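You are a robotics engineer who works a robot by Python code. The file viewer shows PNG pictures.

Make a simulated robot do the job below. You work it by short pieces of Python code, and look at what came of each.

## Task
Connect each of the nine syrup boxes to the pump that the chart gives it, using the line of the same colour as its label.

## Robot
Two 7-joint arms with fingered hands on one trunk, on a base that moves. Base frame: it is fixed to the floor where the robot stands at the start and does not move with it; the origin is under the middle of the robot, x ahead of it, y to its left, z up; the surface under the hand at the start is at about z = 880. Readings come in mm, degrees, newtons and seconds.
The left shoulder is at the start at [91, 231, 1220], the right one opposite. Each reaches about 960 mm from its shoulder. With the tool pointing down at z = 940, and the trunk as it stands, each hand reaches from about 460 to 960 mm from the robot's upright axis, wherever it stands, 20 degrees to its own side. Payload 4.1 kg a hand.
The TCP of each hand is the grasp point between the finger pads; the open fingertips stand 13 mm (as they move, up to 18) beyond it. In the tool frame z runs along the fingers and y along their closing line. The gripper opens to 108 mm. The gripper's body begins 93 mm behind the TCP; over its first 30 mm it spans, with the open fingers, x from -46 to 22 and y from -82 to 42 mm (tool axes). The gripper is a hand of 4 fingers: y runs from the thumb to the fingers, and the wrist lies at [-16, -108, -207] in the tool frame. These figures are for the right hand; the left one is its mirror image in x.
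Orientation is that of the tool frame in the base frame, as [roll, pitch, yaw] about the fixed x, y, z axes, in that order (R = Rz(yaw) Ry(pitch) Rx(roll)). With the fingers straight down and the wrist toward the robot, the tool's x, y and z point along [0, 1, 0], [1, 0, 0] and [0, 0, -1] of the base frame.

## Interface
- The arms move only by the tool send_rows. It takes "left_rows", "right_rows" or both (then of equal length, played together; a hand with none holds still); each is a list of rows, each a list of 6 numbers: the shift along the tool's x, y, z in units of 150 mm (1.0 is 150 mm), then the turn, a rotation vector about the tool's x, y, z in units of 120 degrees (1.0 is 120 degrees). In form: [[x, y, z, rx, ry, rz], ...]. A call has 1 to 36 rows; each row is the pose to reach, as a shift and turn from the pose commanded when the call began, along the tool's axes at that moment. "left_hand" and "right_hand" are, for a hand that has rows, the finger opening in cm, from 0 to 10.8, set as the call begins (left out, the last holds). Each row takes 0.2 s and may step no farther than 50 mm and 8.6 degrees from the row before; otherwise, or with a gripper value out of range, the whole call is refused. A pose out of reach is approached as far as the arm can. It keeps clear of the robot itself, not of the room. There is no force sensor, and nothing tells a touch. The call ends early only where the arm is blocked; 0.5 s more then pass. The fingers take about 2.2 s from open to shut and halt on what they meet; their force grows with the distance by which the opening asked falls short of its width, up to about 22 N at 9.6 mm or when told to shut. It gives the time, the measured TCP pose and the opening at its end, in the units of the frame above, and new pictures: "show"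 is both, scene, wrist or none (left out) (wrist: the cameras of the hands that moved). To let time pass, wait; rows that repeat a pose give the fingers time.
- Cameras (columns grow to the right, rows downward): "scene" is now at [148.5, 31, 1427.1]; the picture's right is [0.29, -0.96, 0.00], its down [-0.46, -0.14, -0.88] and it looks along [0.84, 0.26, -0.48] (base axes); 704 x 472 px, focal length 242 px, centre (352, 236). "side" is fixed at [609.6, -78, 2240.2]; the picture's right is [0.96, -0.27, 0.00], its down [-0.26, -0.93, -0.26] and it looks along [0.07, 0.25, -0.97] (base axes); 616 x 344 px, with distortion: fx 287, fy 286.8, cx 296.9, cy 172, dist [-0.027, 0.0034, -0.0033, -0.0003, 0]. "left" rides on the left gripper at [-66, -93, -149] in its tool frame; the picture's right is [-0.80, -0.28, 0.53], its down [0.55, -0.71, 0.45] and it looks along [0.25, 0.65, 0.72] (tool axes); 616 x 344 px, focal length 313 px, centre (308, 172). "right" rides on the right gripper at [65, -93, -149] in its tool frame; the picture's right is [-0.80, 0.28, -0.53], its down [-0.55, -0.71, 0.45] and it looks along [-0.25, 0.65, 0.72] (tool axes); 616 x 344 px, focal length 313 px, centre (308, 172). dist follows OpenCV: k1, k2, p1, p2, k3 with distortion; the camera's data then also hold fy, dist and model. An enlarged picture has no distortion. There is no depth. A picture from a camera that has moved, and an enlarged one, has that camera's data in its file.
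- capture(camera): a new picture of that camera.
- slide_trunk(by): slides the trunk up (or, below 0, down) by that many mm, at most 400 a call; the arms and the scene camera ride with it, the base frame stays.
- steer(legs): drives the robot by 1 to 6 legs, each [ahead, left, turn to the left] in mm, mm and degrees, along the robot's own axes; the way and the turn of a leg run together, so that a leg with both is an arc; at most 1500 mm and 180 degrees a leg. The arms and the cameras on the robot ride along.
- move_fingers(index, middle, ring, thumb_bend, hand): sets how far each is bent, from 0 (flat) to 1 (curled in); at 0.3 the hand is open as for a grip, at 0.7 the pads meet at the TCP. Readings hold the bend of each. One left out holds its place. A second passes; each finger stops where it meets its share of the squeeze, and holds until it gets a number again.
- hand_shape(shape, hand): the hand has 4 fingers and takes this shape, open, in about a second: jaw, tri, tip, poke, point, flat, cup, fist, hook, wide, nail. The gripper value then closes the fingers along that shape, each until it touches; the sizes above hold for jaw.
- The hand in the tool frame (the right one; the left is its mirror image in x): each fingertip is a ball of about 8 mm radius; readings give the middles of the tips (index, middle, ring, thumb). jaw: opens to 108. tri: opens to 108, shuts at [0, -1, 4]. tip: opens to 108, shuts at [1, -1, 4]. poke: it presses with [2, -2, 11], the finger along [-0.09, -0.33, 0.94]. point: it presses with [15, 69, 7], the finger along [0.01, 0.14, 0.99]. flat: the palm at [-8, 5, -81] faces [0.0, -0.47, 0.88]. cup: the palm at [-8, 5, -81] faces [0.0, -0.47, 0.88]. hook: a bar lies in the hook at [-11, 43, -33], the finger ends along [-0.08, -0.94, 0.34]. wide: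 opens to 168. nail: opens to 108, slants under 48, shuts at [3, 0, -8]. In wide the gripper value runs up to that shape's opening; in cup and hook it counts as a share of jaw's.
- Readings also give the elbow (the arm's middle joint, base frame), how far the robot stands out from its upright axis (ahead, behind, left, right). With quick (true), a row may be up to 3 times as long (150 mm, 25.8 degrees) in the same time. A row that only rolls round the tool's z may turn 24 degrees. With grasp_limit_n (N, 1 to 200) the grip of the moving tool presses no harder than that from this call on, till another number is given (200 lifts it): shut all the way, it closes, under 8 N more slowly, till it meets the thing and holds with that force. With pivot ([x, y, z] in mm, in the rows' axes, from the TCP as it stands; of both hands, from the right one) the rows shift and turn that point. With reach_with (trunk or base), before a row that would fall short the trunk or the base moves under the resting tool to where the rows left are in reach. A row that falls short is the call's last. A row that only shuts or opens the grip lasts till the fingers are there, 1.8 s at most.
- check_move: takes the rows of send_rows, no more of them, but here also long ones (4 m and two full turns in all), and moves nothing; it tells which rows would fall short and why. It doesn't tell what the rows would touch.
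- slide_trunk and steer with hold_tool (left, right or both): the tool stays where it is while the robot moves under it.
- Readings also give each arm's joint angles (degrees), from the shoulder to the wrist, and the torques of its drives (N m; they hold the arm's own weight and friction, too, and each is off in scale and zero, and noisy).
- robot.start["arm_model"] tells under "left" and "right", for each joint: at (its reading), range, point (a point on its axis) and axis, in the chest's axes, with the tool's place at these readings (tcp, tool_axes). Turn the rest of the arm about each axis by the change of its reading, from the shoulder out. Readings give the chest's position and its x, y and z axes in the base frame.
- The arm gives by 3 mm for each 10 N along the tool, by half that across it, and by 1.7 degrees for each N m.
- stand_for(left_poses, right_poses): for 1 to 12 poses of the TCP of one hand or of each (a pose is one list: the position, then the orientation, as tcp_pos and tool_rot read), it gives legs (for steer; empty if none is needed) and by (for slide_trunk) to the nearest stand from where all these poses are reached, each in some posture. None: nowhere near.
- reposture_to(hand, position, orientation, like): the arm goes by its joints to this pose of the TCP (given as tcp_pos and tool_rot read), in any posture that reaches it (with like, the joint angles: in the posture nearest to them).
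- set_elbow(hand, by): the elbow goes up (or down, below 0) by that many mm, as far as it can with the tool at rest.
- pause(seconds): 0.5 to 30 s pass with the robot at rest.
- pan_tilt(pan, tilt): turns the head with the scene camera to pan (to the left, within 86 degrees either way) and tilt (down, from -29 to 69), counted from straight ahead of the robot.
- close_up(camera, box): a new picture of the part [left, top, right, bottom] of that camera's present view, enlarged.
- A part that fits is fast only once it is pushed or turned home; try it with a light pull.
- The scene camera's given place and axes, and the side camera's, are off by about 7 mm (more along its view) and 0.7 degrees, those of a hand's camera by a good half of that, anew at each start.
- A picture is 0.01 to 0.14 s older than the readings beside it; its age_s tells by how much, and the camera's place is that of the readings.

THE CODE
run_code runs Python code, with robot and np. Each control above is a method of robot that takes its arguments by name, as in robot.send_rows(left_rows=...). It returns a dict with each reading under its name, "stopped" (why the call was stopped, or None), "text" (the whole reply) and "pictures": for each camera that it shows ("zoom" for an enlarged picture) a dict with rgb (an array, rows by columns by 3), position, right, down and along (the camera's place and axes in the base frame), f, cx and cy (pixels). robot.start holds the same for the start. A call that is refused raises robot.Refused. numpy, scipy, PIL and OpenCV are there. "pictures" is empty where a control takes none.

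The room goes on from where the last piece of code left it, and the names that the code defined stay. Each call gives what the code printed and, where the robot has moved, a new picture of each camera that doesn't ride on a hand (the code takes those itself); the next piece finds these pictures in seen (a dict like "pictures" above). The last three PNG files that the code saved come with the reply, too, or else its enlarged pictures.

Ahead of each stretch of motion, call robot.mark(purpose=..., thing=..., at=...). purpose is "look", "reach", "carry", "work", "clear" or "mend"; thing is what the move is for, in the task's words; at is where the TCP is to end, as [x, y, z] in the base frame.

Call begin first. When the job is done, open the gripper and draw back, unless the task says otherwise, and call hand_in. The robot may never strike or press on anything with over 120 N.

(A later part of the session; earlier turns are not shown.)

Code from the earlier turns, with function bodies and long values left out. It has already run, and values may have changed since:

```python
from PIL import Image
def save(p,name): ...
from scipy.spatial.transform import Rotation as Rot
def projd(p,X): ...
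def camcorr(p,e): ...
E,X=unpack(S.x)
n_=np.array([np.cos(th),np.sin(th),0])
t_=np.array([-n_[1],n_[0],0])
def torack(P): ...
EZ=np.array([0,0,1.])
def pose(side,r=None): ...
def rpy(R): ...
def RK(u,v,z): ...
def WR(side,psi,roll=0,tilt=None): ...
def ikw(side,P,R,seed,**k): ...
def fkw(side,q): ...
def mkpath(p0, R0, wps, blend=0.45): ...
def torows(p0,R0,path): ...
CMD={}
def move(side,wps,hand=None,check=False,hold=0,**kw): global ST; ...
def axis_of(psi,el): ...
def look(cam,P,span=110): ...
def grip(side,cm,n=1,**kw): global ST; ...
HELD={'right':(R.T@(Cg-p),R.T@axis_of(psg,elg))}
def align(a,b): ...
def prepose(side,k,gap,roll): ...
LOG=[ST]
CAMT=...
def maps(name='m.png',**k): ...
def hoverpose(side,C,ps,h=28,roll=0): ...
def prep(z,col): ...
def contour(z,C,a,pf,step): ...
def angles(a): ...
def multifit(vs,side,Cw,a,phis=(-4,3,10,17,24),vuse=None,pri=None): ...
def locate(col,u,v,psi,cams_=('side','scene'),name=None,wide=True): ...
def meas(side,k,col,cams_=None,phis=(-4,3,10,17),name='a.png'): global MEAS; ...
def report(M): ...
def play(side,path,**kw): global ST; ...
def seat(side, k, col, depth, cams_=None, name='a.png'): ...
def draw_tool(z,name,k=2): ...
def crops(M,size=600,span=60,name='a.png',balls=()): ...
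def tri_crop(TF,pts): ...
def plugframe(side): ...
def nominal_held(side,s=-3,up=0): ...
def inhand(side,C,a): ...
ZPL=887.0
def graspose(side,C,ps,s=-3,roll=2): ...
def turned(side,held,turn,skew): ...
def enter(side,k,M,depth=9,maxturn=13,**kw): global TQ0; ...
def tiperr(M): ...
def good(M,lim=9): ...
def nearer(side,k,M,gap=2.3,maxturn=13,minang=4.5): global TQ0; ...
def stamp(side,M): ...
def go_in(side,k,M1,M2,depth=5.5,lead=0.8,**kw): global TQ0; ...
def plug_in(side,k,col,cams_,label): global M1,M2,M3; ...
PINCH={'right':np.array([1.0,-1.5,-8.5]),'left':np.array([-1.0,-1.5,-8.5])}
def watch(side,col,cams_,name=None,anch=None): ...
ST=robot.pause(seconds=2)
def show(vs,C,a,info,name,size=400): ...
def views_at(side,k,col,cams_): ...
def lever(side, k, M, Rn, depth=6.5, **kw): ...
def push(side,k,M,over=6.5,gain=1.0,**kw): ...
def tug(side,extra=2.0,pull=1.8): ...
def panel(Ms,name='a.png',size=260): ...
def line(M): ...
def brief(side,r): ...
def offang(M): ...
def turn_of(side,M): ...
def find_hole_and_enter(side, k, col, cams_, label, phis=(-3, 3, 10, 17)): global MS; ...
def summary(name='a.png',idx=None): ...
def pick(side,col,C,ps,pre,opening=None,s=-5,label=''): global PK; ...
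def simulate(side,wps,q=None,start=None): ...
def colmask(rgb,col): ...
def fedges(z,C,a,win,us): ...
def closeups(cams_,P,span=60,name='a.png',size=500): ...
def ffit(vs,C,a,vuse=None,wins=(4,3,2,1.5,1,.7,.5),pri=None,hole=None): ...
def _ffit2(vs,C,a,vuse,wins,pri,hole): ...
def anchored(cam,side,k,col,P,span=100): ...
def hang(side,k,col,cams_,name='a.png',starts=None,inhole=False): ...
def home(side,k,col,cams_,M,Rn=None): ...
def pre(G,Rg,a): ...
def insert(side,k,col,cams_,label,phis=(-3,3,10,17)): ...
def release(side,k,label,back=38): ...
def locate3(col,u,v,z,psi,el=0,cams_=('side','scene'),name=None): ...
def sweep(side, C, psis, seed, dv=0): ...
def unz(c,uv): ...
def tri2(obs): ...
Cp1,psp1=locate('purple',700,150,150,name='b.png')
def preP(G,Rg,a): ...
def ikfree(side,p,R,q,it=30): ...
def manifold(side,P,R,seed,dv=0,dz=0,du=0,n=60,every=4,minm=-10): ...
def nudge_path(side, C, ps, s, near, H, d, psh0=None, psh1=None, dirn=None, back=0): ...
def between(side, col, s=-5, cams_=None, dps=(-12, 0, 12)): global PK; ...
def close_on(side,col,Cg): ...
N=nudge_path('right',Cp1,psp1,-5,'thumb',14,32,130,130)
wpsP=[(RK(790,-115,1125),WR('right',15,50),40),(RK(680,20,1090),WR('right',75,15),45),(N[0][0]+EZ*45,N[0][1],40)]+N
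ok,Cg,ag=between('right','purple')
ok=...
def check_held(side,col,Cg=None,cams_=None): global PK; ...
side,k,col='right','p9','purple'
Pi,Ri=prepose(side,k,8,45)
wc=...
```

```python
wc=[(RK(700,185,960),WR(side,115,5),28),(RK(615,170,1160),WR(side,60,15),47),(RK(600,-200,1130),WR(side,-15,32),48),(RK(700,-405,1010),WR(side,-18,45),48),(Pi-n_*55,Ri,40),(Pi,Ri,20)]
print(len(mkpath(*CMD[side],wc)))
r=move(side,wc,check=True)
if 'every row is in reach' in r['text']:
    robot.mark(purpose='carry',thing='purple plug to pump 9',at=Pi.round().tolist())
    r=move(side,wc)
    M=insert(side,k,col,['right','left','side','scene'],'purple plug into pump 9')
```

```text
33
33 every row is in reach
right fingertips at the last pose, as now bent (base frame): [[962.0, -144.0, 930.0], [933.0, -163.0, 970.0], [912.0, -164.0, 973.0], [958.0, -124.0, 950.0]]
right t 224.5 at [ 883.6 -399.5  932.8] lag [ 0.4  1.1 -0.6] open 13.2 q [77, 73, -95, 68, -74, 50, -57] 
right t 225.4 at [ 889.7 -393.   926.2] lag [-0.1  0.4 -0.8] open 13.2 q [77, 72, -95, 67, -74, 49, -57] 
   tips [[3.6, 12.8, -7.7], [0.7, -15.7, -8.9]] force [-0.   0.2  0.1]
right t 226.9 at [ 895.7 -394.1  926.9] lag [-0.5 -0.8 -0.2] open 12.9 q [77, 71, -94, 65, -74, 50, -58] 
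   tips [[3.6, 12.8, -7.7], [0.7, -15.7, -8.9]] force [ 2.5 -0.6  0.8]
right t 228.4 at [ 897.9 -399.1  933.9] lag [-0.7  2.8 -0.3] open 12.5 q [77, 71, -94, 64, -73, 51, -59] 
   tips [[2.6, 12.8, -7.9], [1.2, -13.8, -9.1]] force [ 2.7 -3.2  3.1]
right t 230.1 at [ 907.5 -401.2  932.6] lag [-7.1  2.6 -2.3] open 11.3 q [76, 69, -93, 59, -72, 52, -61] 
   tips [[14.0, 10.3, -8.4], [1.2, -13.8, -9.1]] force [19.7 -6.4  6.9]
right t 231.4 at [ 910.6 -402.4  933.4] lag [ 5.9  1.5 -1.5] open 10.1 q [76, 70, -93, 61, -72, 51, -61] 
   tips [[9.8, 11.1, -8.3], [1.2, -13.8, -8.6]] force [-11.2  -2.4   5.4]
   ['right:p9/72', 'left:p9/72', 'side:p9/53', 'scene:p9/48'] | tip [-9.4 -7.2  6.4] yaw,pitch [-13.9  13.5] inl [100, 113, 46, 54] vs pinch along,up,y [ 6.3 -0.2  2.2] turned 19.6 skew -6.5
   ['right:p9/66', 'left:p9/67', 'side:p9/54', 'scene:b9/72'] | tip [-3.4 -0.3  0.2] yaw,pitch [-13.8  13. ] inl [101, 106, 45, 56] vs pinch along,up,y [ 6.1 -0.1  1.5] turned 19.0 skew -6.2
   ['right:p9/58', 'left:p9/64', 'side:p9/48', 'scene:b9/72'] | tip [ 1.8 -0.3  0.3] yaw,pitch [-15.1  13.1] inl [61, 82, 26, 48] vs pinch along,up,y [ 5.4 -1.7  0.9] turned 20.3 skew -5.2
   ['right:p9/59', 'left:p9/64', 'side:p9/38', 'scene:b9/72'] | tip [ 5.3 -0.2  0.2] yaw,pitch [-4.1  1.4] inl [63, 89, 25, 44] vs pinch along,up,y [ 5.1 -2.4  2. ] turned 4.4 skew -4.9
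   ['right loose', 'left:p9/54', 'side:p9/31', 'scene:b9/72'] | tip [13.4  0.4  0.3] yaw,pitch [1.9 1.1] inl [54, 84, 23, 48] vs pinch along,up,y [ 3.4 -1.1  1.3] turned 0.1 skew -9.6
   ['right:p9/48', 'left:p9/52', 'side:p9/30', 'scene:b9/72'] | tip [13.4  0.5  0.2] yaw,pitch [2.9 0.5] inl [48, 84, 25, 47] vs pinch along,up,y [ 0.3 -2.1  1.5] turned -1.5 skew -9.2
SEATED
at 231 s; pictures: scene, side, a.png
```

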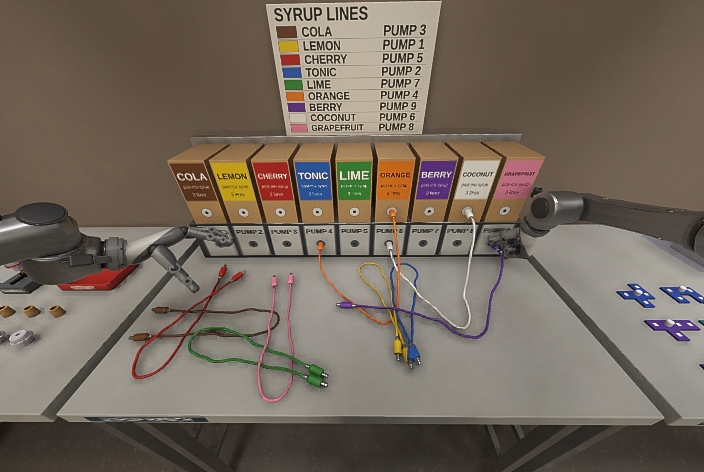

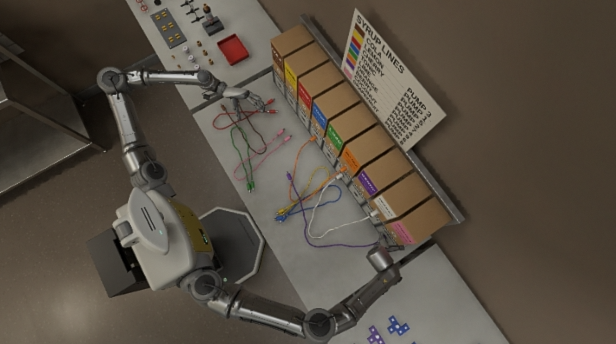

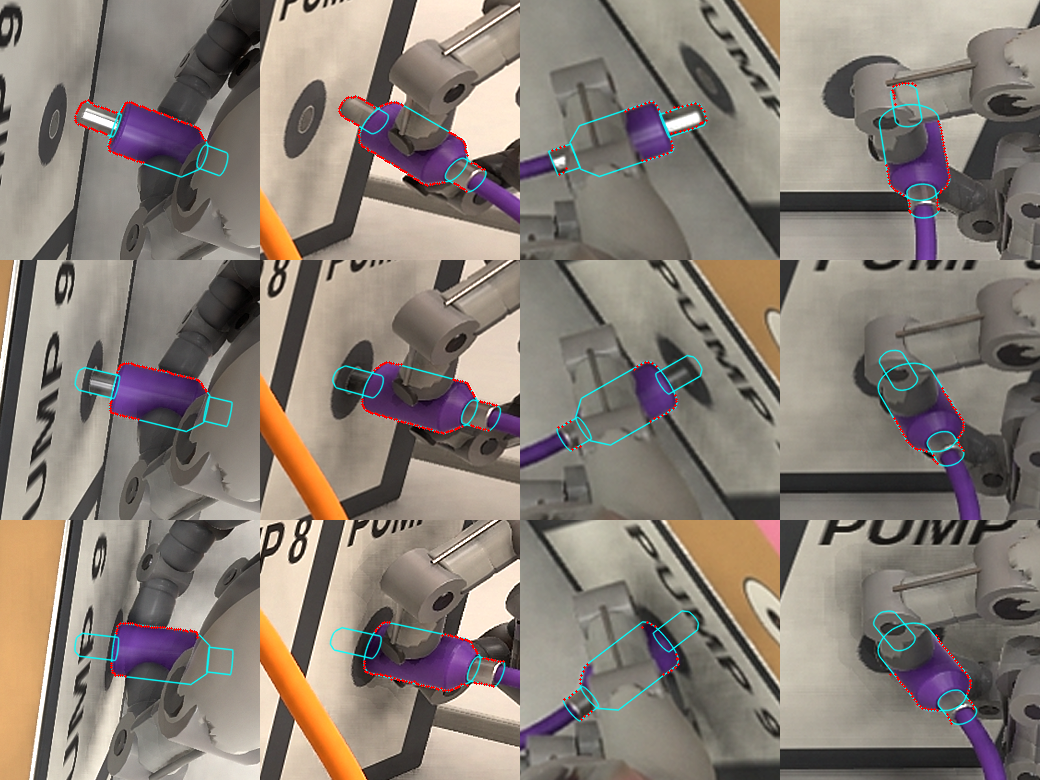

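```python
release('right','p9','purple plug in pump 9')
maps()
closeups(['scene','side'],RK(560,150,ZPL),200)
```

```text
right t 233.0 at [ 905.  -403.9  934.9] lag [ 0.3 -0.1 -0. ] open 28.9 q [76, 70, -93, 62, -72, 51, -61] 
   tips [1.4, 21.6, -6.5] [-0.1, -22.9, -7.9]
right t 233.9 at [ 884.7 -424.2  960.1] lag [-0.   0.7  0.7] open 28.5 q [77, 75, -92, 65, -72, 53, -62]
at 234 s; pictures: scene, side, m.png, a.png
```

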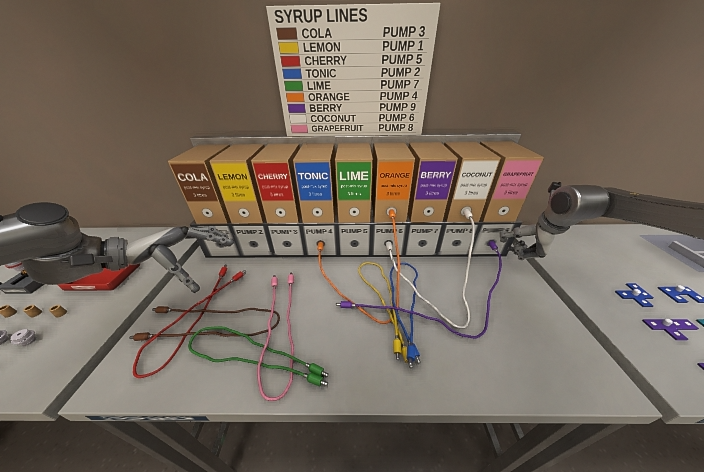

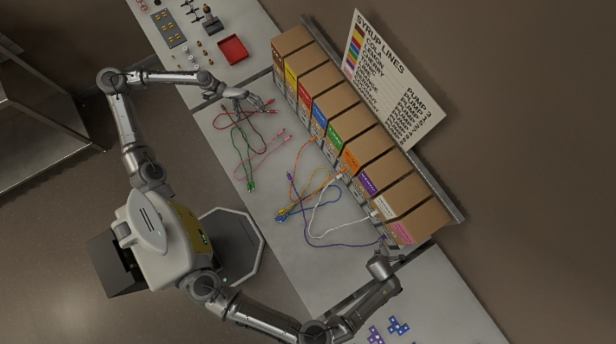

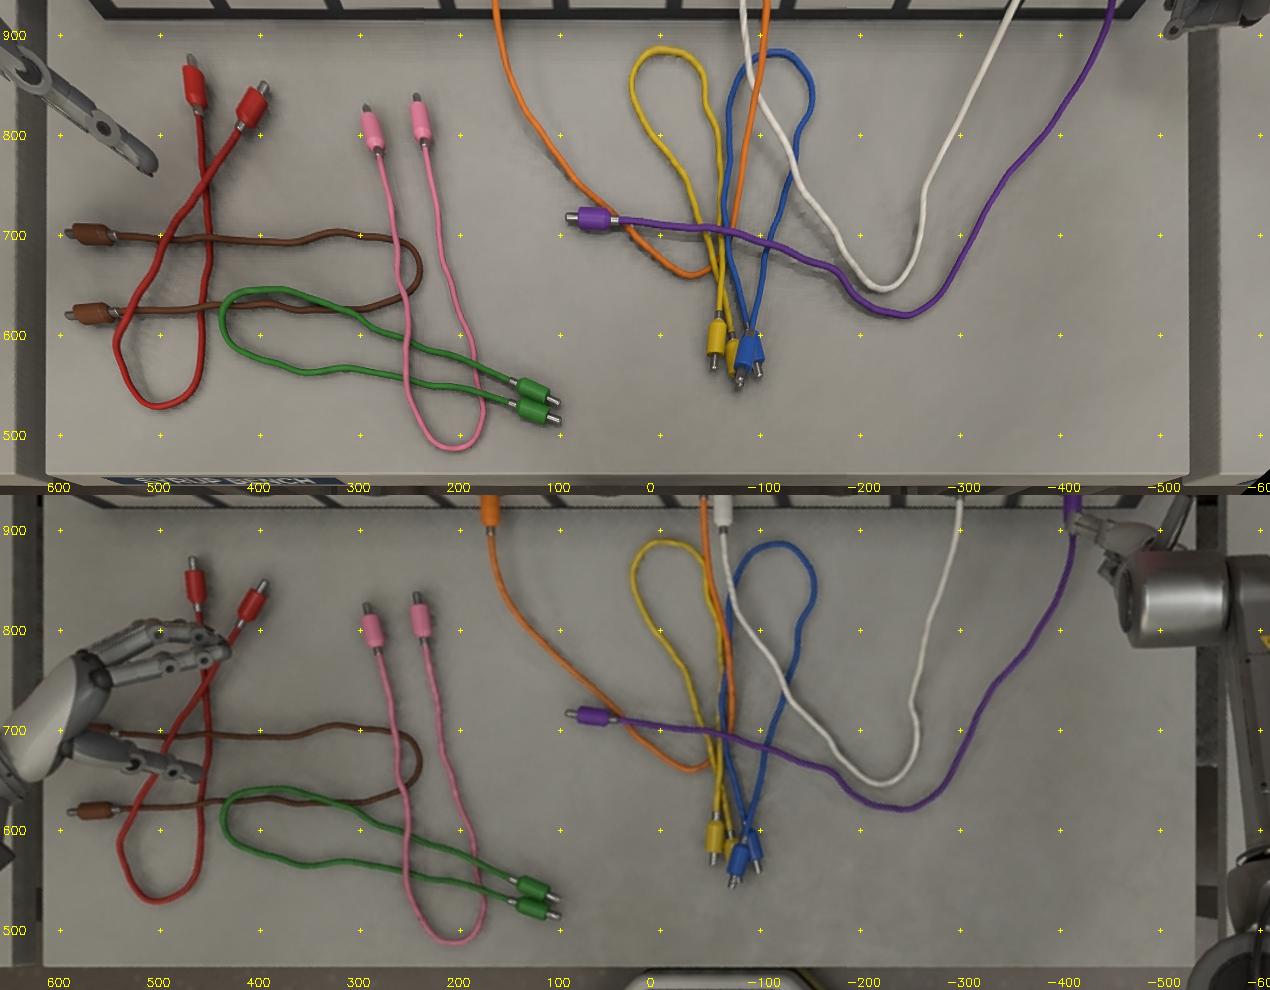

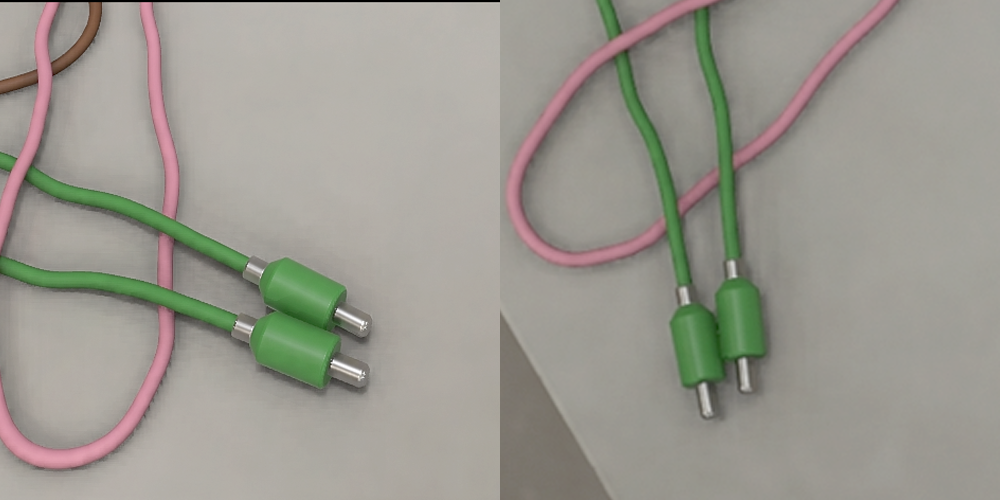

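```python
def obspose(side,Pc,target,px=(150,10),spin=0,R0=None):
    # px: where the target is to lie in the picture: pixels toward the free side, pixels up
    R0=CMD[side][1] if R0 is None else R0; sg=-1 if side=='right' else 1
    dc=np.array([sg*px[0],-px[1],313.]); dt=CAMT[side][1]@dc/np.linalg.norm(dc); d=target-Pc; d=d/np.linalg.norm(d)
    R=Rot.from_rotvec(d*np.radians(spin)).as_matrix()@align(R0@dt,d)@R0
    return Pc-R@CAMT[side][0],R
Po,Ro=obspose('right',RK(770,-590,1075),X['p7']-n_*15,px=(110,0))
print('obs TCP',torack(Po).round(),'turn',np.degrees(Rot.from_matrix(Ro@CMD['right'][1].T).magnitude()).round())
q=simulate('right',[(Po,Ro,30)]); print([torack(x).round().tolist() for x in fkw('right',q)[2][[3,4,5,6]]]); r=move('right',[(Po,Ro,30)],check=True)
Cg1,psg1=locate('green',545,125,-115,name='b.png'); Cg2,psg2=locate('green',525,127,-110)
a=axis_of(psg1,0); print('green2 in green1 frame: along, left',((Cg2-Cg1)@a).round(1),((Cg2-Cg1)@np.cross(EZ,a)).round(1))
N=nudge_path('left',Cg1,psg1,-5,'thumb',24,42,psg1,-102)
for w in N:
    print([o for o in manifold('left',w[0],w[1],[82,32,-87,125,-150,65,-52],minm=3,every=5)])
```

```text
obs TCP [ 756. -414. 1012.] turn 61.0
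sim [ 0.  39.4] [  33.   77.  -53.   62.  -18.   76. -115.]
[[355.0, -556.0, 1132.0], [446.0, -606.0, 1094.0], [677.0, -627.0, 1067.0], [692.0, -579.0, 1045.0]]
9 every row is in reach
right fingertips at the last pose, as now bent (base frame): [[847.0, -180.0, 989.0], [837.0, -229.0, 1003.0], [820.0, -239.0, 1001.0], [842.0, -192.0, 1032.0]]
green [543.  126.7 887. ] -114.6 inliers [65, 124]
green [523.2 126.9 887.1] -109.6 inliers [70, 143]
green2 in green1 frame: along, left 8.1 -18.1
[(8, [116, 52, -134, 131, -156, 10, -39], [538, 418, 1401]), (14, [114, 53, -133, 129, -143, 8, -54], [536, 429, 1393]), (14, [113, 55, -133, 127, -130, 7, -69], [535, 441, 1385]), (14, [111, 56, -133, 125, -118, 6, -84], [532, 454, 1376]), (16, [107, 59, -131, 124, -106, 8, -99], [527, 473, 1360]), (16, [107, 59, -131, 124, -106, 8, -99], [527, 473, 1360]), (20, [99, 64, -122, 124, -99, 15, -110], [515, 508, 1326]), (19, [89, 68, -109, 125, -98, 23, -115], [500, 538, 1284]), (19, [78, 70, -95, 125, -98, 31, -118], [486, 559, 1242]), (19, [66, 70, -81, 125, -99, 39, -120], [471, 573, 1198]), (19, [55, 68, -67, 125, -100, 48, -123], [456, 579, 1152]), (20, [45, 64, -53, 124, -102, 57, -125], [440, 578, 1102]), (20, [36, 58, -40, 124, -104, 67, -128], [422, 566, 1046]), (20, [28, 50, -29, 124, -108, 78, -132], [404, 541, 989]), (20, [23, 40, -19, 124, -112, 89, -137], [386, 502, 935]), (14, [19, 29, -10, 124, -117, 101, -143], [371, 450, 890]), (4, [17, 19, -1, 125, -124, 111, -150], [359, 389, 857])]
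[(13, [111, 52, -132, 129, -151, 11, -47], [546, 429, 1375]), (16, [109, 54, -131, 127, -138, 10, -62], [543, 443, 1365]), (17, [106, 56, -130, 125, -126, 9, -77], [540, 458, 1354]), (20, [103, 59, -127, 124, -114, 10, -92], [534, 477, 1338]), (20, [103, 59, -127, 124, -114, 10, -92], [534, 477, 1338]), (21, [96, 63, -120, 123, -105, 15, -105], [522, 507, 1308]), (21, [86, 67, -108, 123, -102, 23, -113], [505, 537, 1268]), (20, [75, 68, -94, 124, -101, 31, -117], [488, 558, 1225]), (20, [63, 68, -80, 124, -102, 39, -121], [471, 572, 1182]), (21, [52, 66, -66, 123, -102, 47, -124], [453, 578, 1135]), (21, [42, 62, -53, 123, -104, 56, -127], [434, 576, 1085]), (21, [33, 56, -40, 123, -106, 66, -130], [413, 563, 1030]), (21, [26, 48, -29, 123, -110, 77, -135], [392, 537, 974]), (21, [20, 38, -18, 123, -114, 88, -140], [372, 496, 922]), (15, [16, 28, -9, 123, -119, 100, -146], [354, 443, 879]), (5, [14, 17, -1, 124, -126, 110, -154], [341, 382, 848])]
[(3, [112, 49, -132, 129, -161, 17, -26], [554, 406, 1382]), (15, [109, 52, -129, 127, -149, 16, -41], [550, 427, 1368]), (19, [106, 55, -126, 125, -137, 16, -56], [545, 449, 1353]), (20, [101, 58, -122, 124, -126, 18, -71], [538, 474, 1331]), (21, [94, 62, -114, 123, -117, 22, -84], [527, 503, 1300]), (21, [94, 62, -114, 123, -117, 22, -84], [527, 503, 1300]), (21, [85, 65, -103, 123, -112, 28, -94], [513, 530, 1260]), (21, [74, 66, -90, 123, -110, 35, -101], [497, 551, 1216]), (21, [62, 66, -76, 123, -109, 43, -106], [479, 563, 1171]), (22, [51, 64, -62, 122, -109, 51, -111], [461, 568, 1122]), (22, [41, 59, -49, 122, -111, 60, -116], [441, 564, 1069]), (22, [33, 52, -37, 122, -113, 70, -121], [420, 548, 1012]), (22, [26, 44, -26, 122, -116, 80, -127], [398, 517, 957]), (22, [20, 34, -16, 122, -121, 91, -133], [378, 472, 907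]), (14, [17, 23, -7, 123, -127, 101, -141], [360, 416, 868]), (5, [15, 13, 1, 124, -134, 110, -150], [346, 354, 843])]
[(7, [79, 65, -98, 134, -157, 39, -60], [509, 537, 1233]), (7, [79, 65, -98, 134, -157, 39, -60], [509, 537, 1233]), (11, [69, 66, -87, 133, -150, 40, -72], [490, 557, 1197]), (12, [59, 67, -76, 132, -144, 42, -83], [469, 571, 1159]), (13, [49, 65, -64, 131, -139, 45, -93], [446, 579, 1117]), (14, [38, 62, -52, 130, -135, 49, -104], [420, 579, 1070]), (14, [29, 57, -40, 130, -132, 55, -114], [392, 570, 1019]), (15, [20, 49, -29, 129, -131, 62, -124], [362, 546, 964]), (15, [14, 40, -19, 129, -131, 71, -134], [332, 507, 912]), (15, [9, 29, -11, 129, -133, 79, -144], [305, 453, 867]), (15, [6, 17, -3, 129, -136, 88, -154], [284, 387, 834]), (7, [4, 5, 5, 130, -141, 95, -165], [270, 315, 817])]
at 234 s; pictures: scene, side, b.png
```

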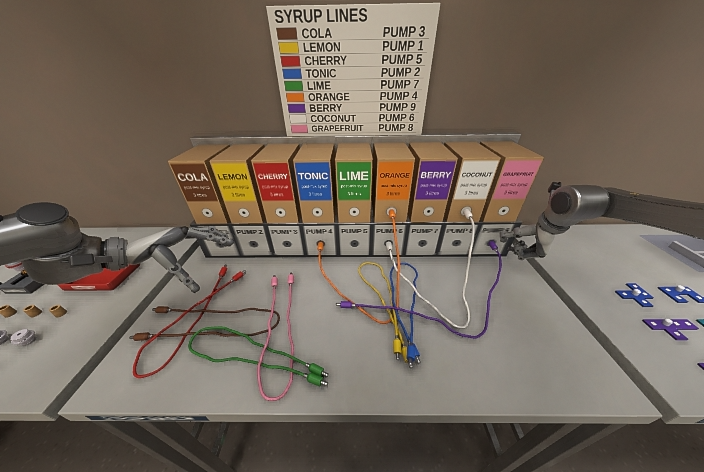

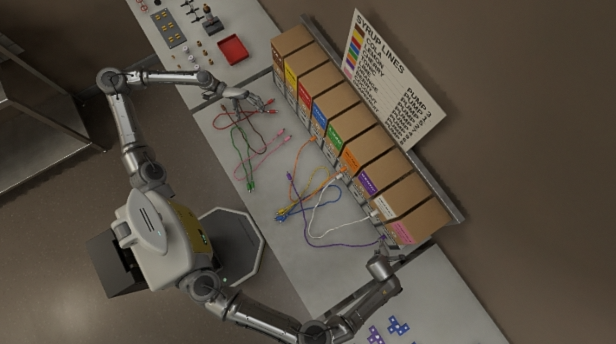

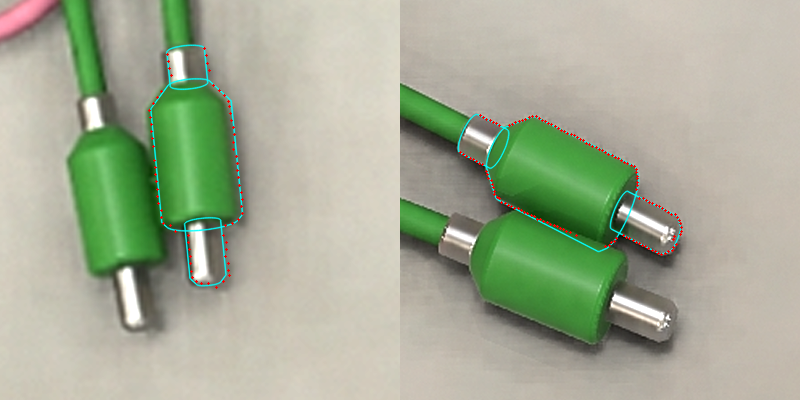

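```python
def nudge_path(side,C,ps,s,near,H,d,psh0=None,psh1=None,dirn=None,back=0,off0=0):
    rho=np.degrees(np.arcsin((H-0.5)/80)); h0=41*np.sin(np.radians(rho))-1.5; sg=1 if near=='thumb' else -1
    psh0=ps if psh0 is None else psh0; psh1=psh0 if psh1 is None else psh1
    G0,R0=graspose(side,C,ps,s=s,roll=0); pin0=G0+R0@PINCH[side]
    away=(WR(side,(ps+psh1)/2,0)[:,1]*sg) if dirn is None else axis_of(dirn,0)
    def P(f,roll,h):
        R=WR(side,psh0+(psh1-psh0)*f,roll*sg); return pin0+away*(off0+(d-off0)*f)+EZ*h-axis_of(ps,0)*back*f-R@PINCH[side],R
    return [(*P(0,rho,h0+20),20),(*P(0,rho,h0+1.2),8),(*P(0.1,rho,h0+1.2),4),(*P(0.8,rho*0.85,h0*0.85+1.2),8),(*P(1,0,0),6)]
NG=nudge_path('left',Cg1,psg1,-6,'thumb',23,45,psg1,-101,off0=8)
Ph,Rh=RK(585,190,1040),WR('left',-98,17)
qh,e,m,el=ikw('left',Ph,Rh,np.array([75,68,-94,124,-115,35,-90.]),it=60); print(qh.round(),e,m,torack(el).round())
qL=np.array(ST['left_joint angles'])
for f in np.linspace(0,1,9):
    p,R,pts=fkw('left',qL+(qh-qL)*f); print(round(f,2),torack(p).round(),'wrist',torack(pts[5]).round(),'cam',torack(p+R@CAMT['left'][0]).round(),'elbow',torack(pts[3]).round())
simulate('left',[(NG[0][0]+EZ*35,NG[0][1],25)]+NG,q=qh,start=(Ph,Rh))
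```

```text
[  77.   86.  -76.  127.  -83.   45. -116.] 5.119816303372222e-05 17.37165713072237 [ 397.  610. 1287.]
0.0 [ 695.  365. 1060.] wrist [ 602.  555. 1161.] cam [ 578.  457. 1174.] elbow [ 295.  645. 1274.]
0.12 [ 758.  415. 1047.] wrist [ 625.  554. 1181.] cam [ 599.  469. 1131.] elbow [ 307.  644. 1271.]
0.25 [ 821.  434. 1101.] wrist [ 642.  538. 1212.] cam [ 643.  491. 1121.] elbow [ 319.  641. 1269.]
0.38 [ 849.  398. 1190.] wrist [ 648.  505. 1245.] cam [ 694.  498. 1155.] elbow [ 332.  638. 1268.]
0.5 [ 822.  314. 1267.] wrist [ 640.  462. 1272.] cam [ 727.  468. 1219.] elbow [ 345.  634. 1268.]
0.62 [ 744.  216. 1288.] wrist [ 620.  414. 1285.] cam [ 721.  402. 1284.] elbow [ 359.  629. 1271.]
0.75 [ 651.  148. 1238.] wrist [ 592.  370. 1281.] cam [ 672.  318. 1314.] elbow [ 372.  624. 1275.]
0.88 [ 586.  139. 1138.] wrist [ 565.  338. 1261.] cam [ 603.  248. 1290.] elbow [ 385.  617. 1280.]
1.0 [ 585.  190. 1040.] wrist [ 548.  320. 1231.] cam [ 547.  219. 1221.] elbow [ 397.  610. 1287.]
sim [ 0.  13.1] [  46.   64.  -60.  131. -138.   47.  -95.]
at 234 s; pictures: none, as the robot has not moved
```

```python
def move2(wl,wr,hl=None,hr=None,check=False):
    global ST
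    pl=mkpath(*CMD['left'],wl); pr=mkpath(*CMD['right'],wr); n=max(len(pl),len(pr)); pl+=[pl[-1]]*(n-len(pl)); pr+=[pr[-1]]*(n-len(pr))
    if check:
        r=robot.check_move(left_rows=torows(*CMD['left'],pl)[:36],right_rows=torows(*CMD['right'],pr)[:36]); print(n,r['text'][:400]); return r
    for i in range(0,n,36):
        a=dict(left_rows=torows(*CMD['left'],pl[i:i+36]),right_rows=torows(*CMD['right'],pr[i:i+36]))
        if hl is not None and i==0: a['left_hand']=hl
        if hr is not None and i==0: a['right_hand']=hr
        r=robot.send_rows(**a); ST=r; CMD['left']=pl[i:i+36][-1]; CMD['right']=pr[i:i+36][-1]
        if r['stopped']: print(r['text']); CMD['left']=pose('left'); CMD['right']=pose('right'); break
    brief('left',r); brief('right',r); return r
pL,RL=CMD['left']
wl=[(RK(610,255,1075),align(RL[:,2],RL[:,2]*1+t_*(-0.15))@RL,20)]
q=simulate('left',wl); r=move2(wl,[(Po,Ro,30)],check=True)
for f in np.linspace(0,1,7):
    p,R,pts=fkw('left',q+(qh-q)*f); print(round(f,2),torack(p).round(),'wrist',torack(pts[5]).round())
if 'fall short' not in r['text']:
    robot.mark(purpose='reach',thing='first green plug (left hand); right hand clears and watches pump 7',at=Ph.round().tolist())
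    ST=robot.hand_shape(shape='nail',hand='left')
    r=move2(wl,[(Po,Ro,30)],hl=2.9)
    zr=robot.capture(camera='right')['pictures']['right']; save(zr['rgb'],'a.png') if False else Image.fromarray(zr['rgb']).save('a.png')
```

```text
sim [0.  1.2] [  2.  94. -10. 143.  97.  -9.  32.]
9 every row is in reach
left fingertips at the last pose, as now bent (base frame): [[567.0, 409.0, 1102.0], [574.0, 422.0, 1090.0], [578.0, 437.0, 1081.0], [459.0, 425.0, 1046.0]]
right fingertips at the last pose, as now bent (base frame): [[847.0, -180.0, 989.0], [837.0, -229.0, 1003.0], [820.0, -239.0, 1001.0], [842.0, -192.0, 1032.0]]
0.0 [ 610.  255. 1075.] wrist [ 518.  454. 1157.]
0.17 [ 668.  258. 1125.] wrist [ 543.  443. 1193.]
0.33 [ 688.  232. 1194.] wrist [ 553.  421. 1226.]
0.5 [ 656.  180. 1240.] wrist [ 552.  390. 1249.]
0.67 [ 595.  132. 1221.] wrist [ 545.  358. 1255.]
0.83 [ 556.  127. 1136.] wrist [ 541.  333. 1247.]
1.0 [ 585.  190. 1040.] wrist [ 548.  320. 1231.]
left t 238.1 at [ 613.1  253.7 1075.6] lag [ 3.1 -1.3  0.6] open 28.5 q [29, 104, -34, 141, 145, -4, -8] 
right t 238.1 at [ 755.3 -413.3 1010. ] lag [-0.9  1.  -1.6] open 28.7 q [40, 81, -67, 65, -8, 73, -121]
at 238 s; pictures: scene, side, a.png
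```

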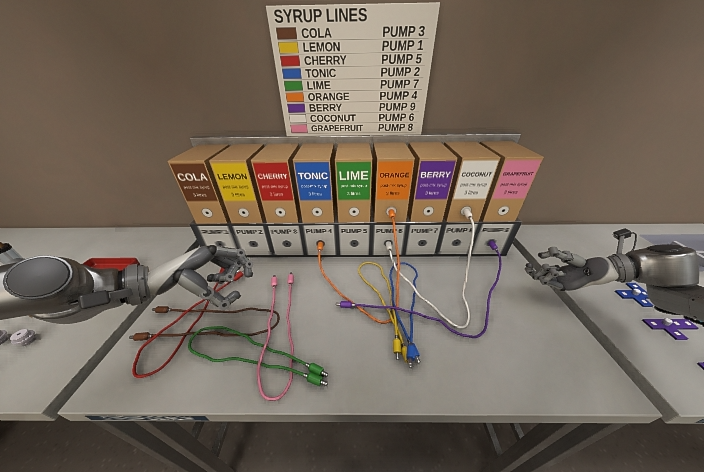

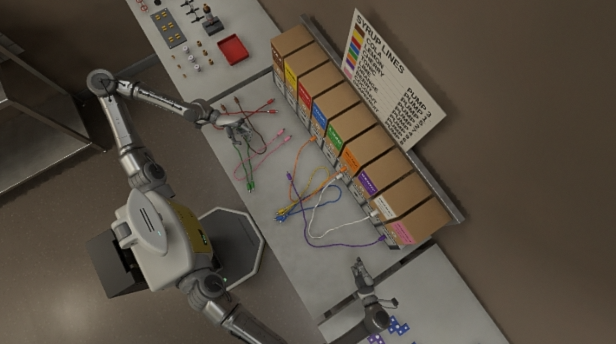

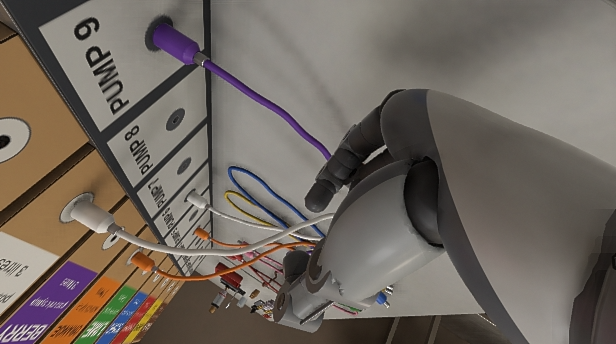

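```python
robot.mark(purpose='reach',thing='first green plug',at=NG[-1][0].round().tolist())
r=robot.reposture_to(hand='left',position=Ph.tolist(),orientation=[float(x) for x in rpy(Rh)],like=[float(x) for x in qh]); ST=r; CMD['left']=(Ph,Rh); brief('left',r)
print(r['left_fingertips'], r['text'][:200])
Cg1b,psg1b=locate('green',543,126.7,psg1,cams_=('left',),name='b.png'); print(torack(Cg1b-Cg1).round(1))
r=move('left',[(NG[0][0]+EZ*35,NG[0][1],30)]+NG,check=True)
```

```text
left t 242.9 at [ 585.3  189.9 1039.3] lag [ 0.3 -0.1 -0.7] open 28.6 q [75, 86, -72, 127, -84, 47, -116] 
[[-2.1, 23.1, -7.8], [9.4, -3.8, -50.9], [27.0, -9.0, -60.6], [0.3, -23.1, -9.3]] time_s: 242.9
left_tcp_pos: [505.5, 350.8, 1039.3]
left_tool_rot: [-160.2, 30.6, 109.0]
left_opening: 28.6
left_shape: nail
left_bend: [0.67, 0.93, 0.95, 0.29]
left_fingertips: [[-2.1, 23.1, -7.8], [9
green [541.3 125.  887. ] -114.2 inliers [137]
[-1.7 -1.7 -0.1]
16 every row is in reach
left fingertips at the last pose, as now bent (base frame): [[554.0, 284.0, 888.0], [523.0, 315.0, 918.0], [517.0, 333.0, 917.0], [508.0, 282.0, 888.0]]
at 243 s; pictures: scene, side, b.png
```

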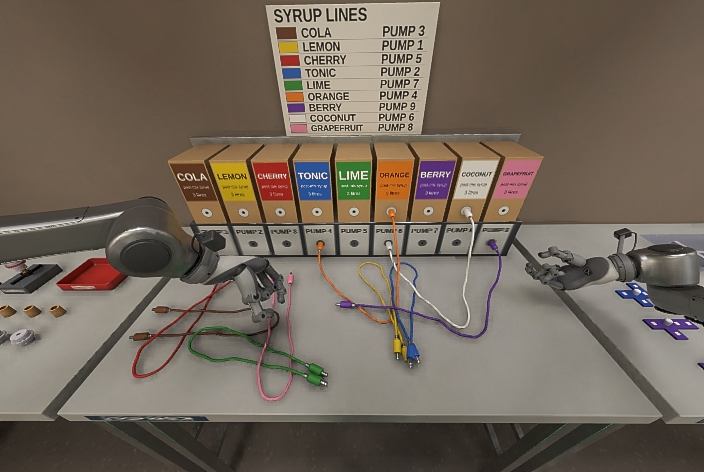

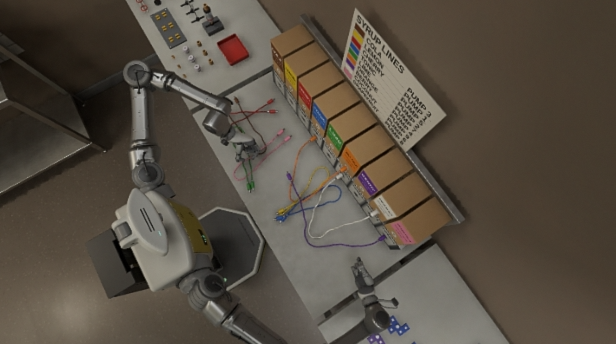

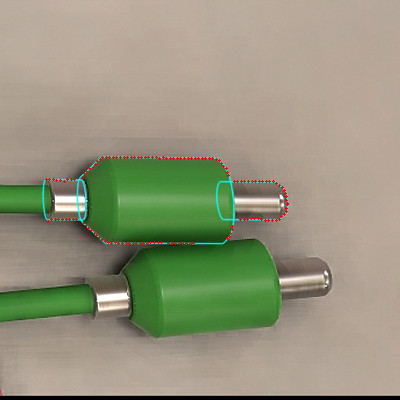

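```python
NG=nudge_path('left',(Cg1+Cg1b)/2,psg1,-6,'thumb',23,45,psg1,-101,off0=8)
r=move('left',[(NG[0][0]+EZ*35,NG[0][1],30)]+NG)
ok,Cg,ag=between('left','green')
if ok: ok=close_on('left','green',Cg)
print(ok); panel([PK],'b.png',400); closeups(['left','side','scene'],Cg,170)
```

```text
left t 246.6 at [588.2 114.2 883.3] lag [-0.   0.5  2.8] open 29.1 q [54, 66, -69, 133, -142, 45, -86] 
  between [103] vs pinch along,up,y [ 3.1 -4.1 -4.2] turned -0.1 skew 10.9 [582.7 115.9 886.9] -89.8
left t 248.1 at [588.3 113.4 880.5] lag [ 0.  -0.3 -0. ] open 16.1 q [54, 66, -69, 133, -142, 45, -86] 
   tips [-2.3, 14.1, -8.2] [-1.4, -15.3, -10.7]
  held [97] vs pinch along,up,y [ 2.2 -1.4  0.5] turned -0.3 skew 5.2
True
at 248 s; pictures: scene, side, b.png, a.png
```

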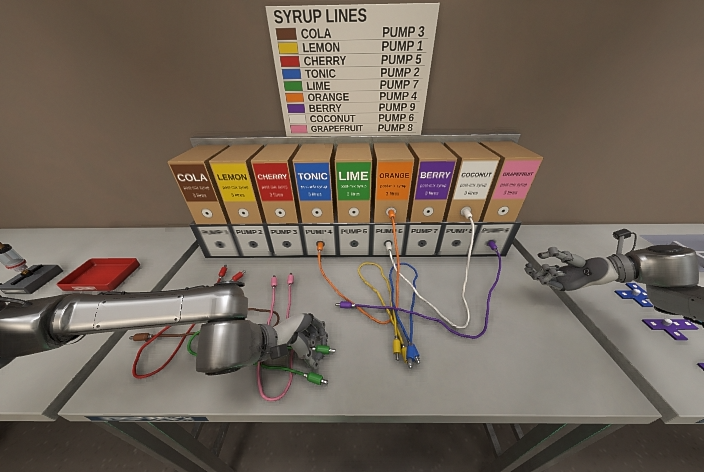

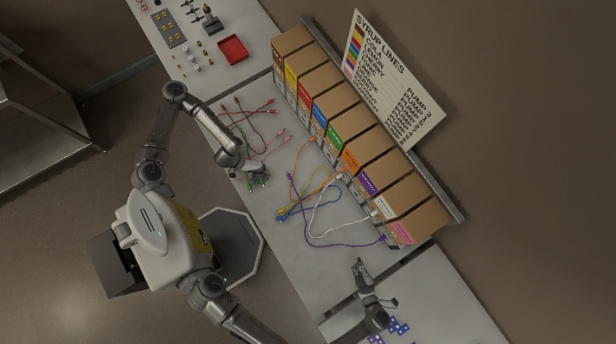

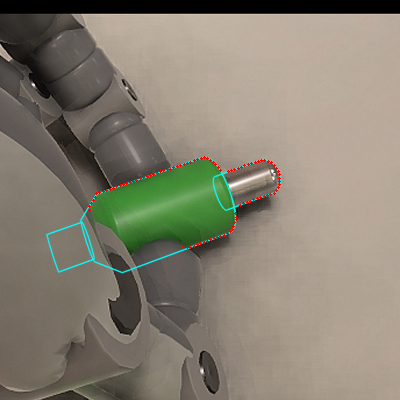

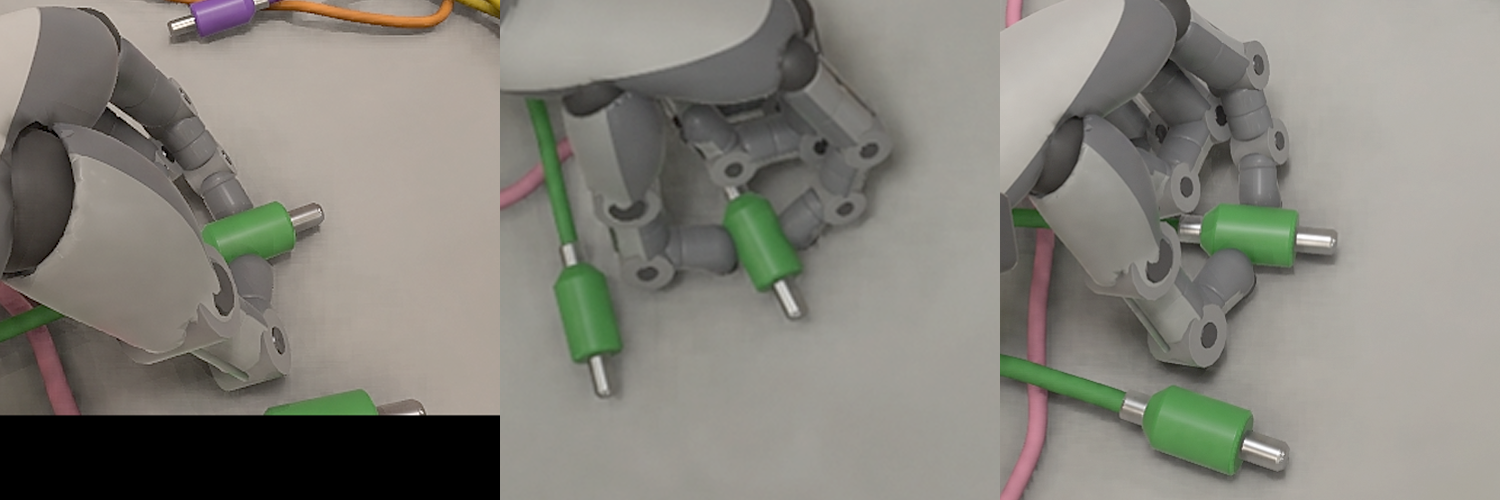

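```python
side,k,col='left','p7','green'
Pi,Ri=prepose(side,k,8,50); p0,R0=CMD[side]
wc=[(RK(592,95,925),WR(side,-98,5),25),(RK(600,-10,990),WR(side,-85,22),42),(RK(640,-140,1070),WR(side,-55,42),45),(RK(725,-190,1005),WR(side,-15,50),42),(Pi-n_*55,Ri,35),(Pi,Ri,20)]
simulate(side,wc+[(Pi+n_*28,Ri,10)]); r=move(side,wc+[(Pi+n_*28,Ri,10)],check=True)
if 'every row is in reach' in r['text']:
    robot.mark(purpose='carry',thing='green plug to pump 7',at=Pi.round().tolist())
    r=move(side,wc)
    M=insert(side,k,col,['left','right','side'],'green plug into pump 7')
```

```text
sim [ 0.  12.5] [ 92.   1. -87.  32. -96.  56. -16.]
25 every row is in reach
left fingertips at the last pose, as now bent (base frame): [[924.0, 100.0, 928.0], [885.0, 106.0, 964.0], [867.0, 96.0, 965.0], [926.0, 82.0, 951.0]]
left t 253.3 at [ 887.8 -185.9  933. ] lag [ 0.5  0.4 -1.2] open 10.5 q [82, 4, -62, 48, -125, 70, -9] 
left t 254.9 at [ 898.9 -186.4  931.3] lag [-1.2 -0.4 -2.4] open 11.0 q [83, 3, -62, 43, -125, 68, -12] 
   tips [[-6.2, 12.9, -7.3], [-1.4, -14.0, -8.2]] force [ 6.2 -3.1  5. ]
left t 256.6 at [ 909.  -188.2  934. ] lag [-7.3  0.5 -1.7] open 11.4 q [84, 1, -61, 37, -124, 66, -16] 
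   tips [[-3.0, 13.1, -6.7], [-0.7, -14.7, -10.3]] force [22.7 -4.6  2.5]
left t 257.9 at [ 909.  -188.6  933.7] lag [ 2.8  0.1 -2. ] open 10.6 q [84, 2, -61, 40, -124, 67, -14] 
   tips [[-3.0, 13.1, -6.7], [-0.8, -14.7, -9.3]] force [-4.8  0.3  2.5]
   ['left:p7/69', 'right:p7/72', 'side:p7/54'] | tip [-6.7 -0.3  0.6] yaw,pitch [-5.   3.3] inl [95, 117, 43] vs pinch along,up,y [ 3.1 -0.   3.2] turned -1.9 skew -2.9
   ['left:p7/65', 'right:p7/65', 'side:p7/48'] | tip [4.6 0.3 0.1] yaw,pitch [-5.4  4. ] inl [55, 91, 28] vs pinch along,up,y [3.5 1.6 3.4] turned -1.8 skew -3.9
   ['left:p7/55', 'right:p7/55', 'side:p7/43'] | tip [13.7 -0.2  0.4] yaw,pitch [-1.2  1.7] inl [53, 90, 23] vs pinch along,up,y [2.2 0.1 3.9] turned -0.1 skew 0.5
   ['left:p7/53', 'right:p7/55', 'side:p7/36'] | tip [13.6 -0.4  0.4] yaw,pitch [-2.2  2.1] inl [58, 89, 24] vs pinch along,up,y [2.1 0.8 4.2] turned -0.5 skew -0.4
SEATED
at 258 s; pictures: scene, side, a.png
```

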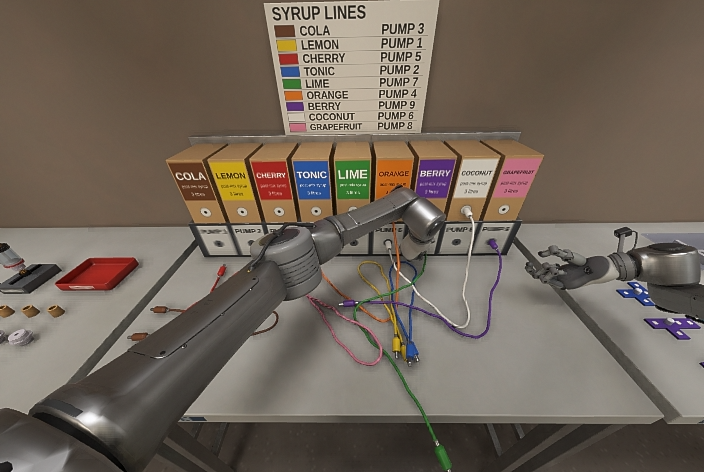

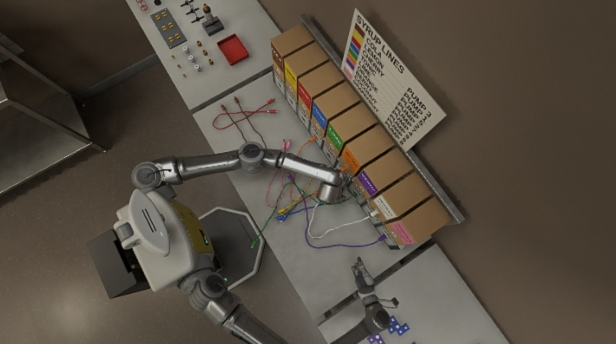

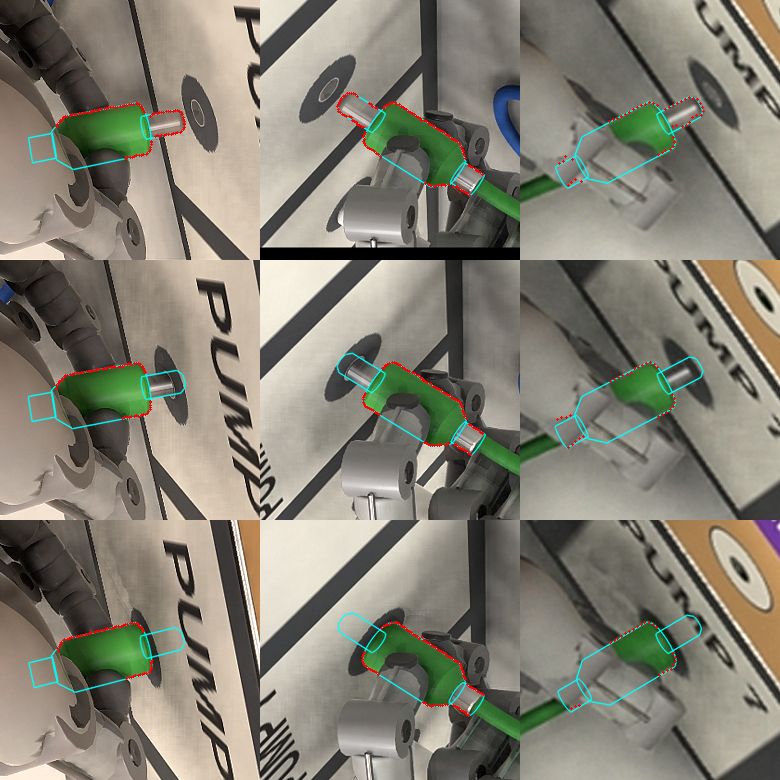

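```python
release('left','p7','green plug in pump 7')
maps(u=(330,935))
closeups(['scene','side','right'],RK(660,20,ZPL),330)
```

```text
left t 260.1 at [ 906.  -187.7  936.3] lag [-0.2  1.   0.6] open 28.9 q [84, 2, -61, 40, -124, 67, -14] 
   tips [-0.9, 21.8, -6.5] [-0.6, -23.3, -8.5]
left t 261.0 at [ 885.9 -164.1  955. ] lag [-0.2 -0.7 -0.7] open 28.9 q [82, 8, -61, 54, -125, 73, -9]
at 261 s; pictures: scene, side, m.png, a.png
```

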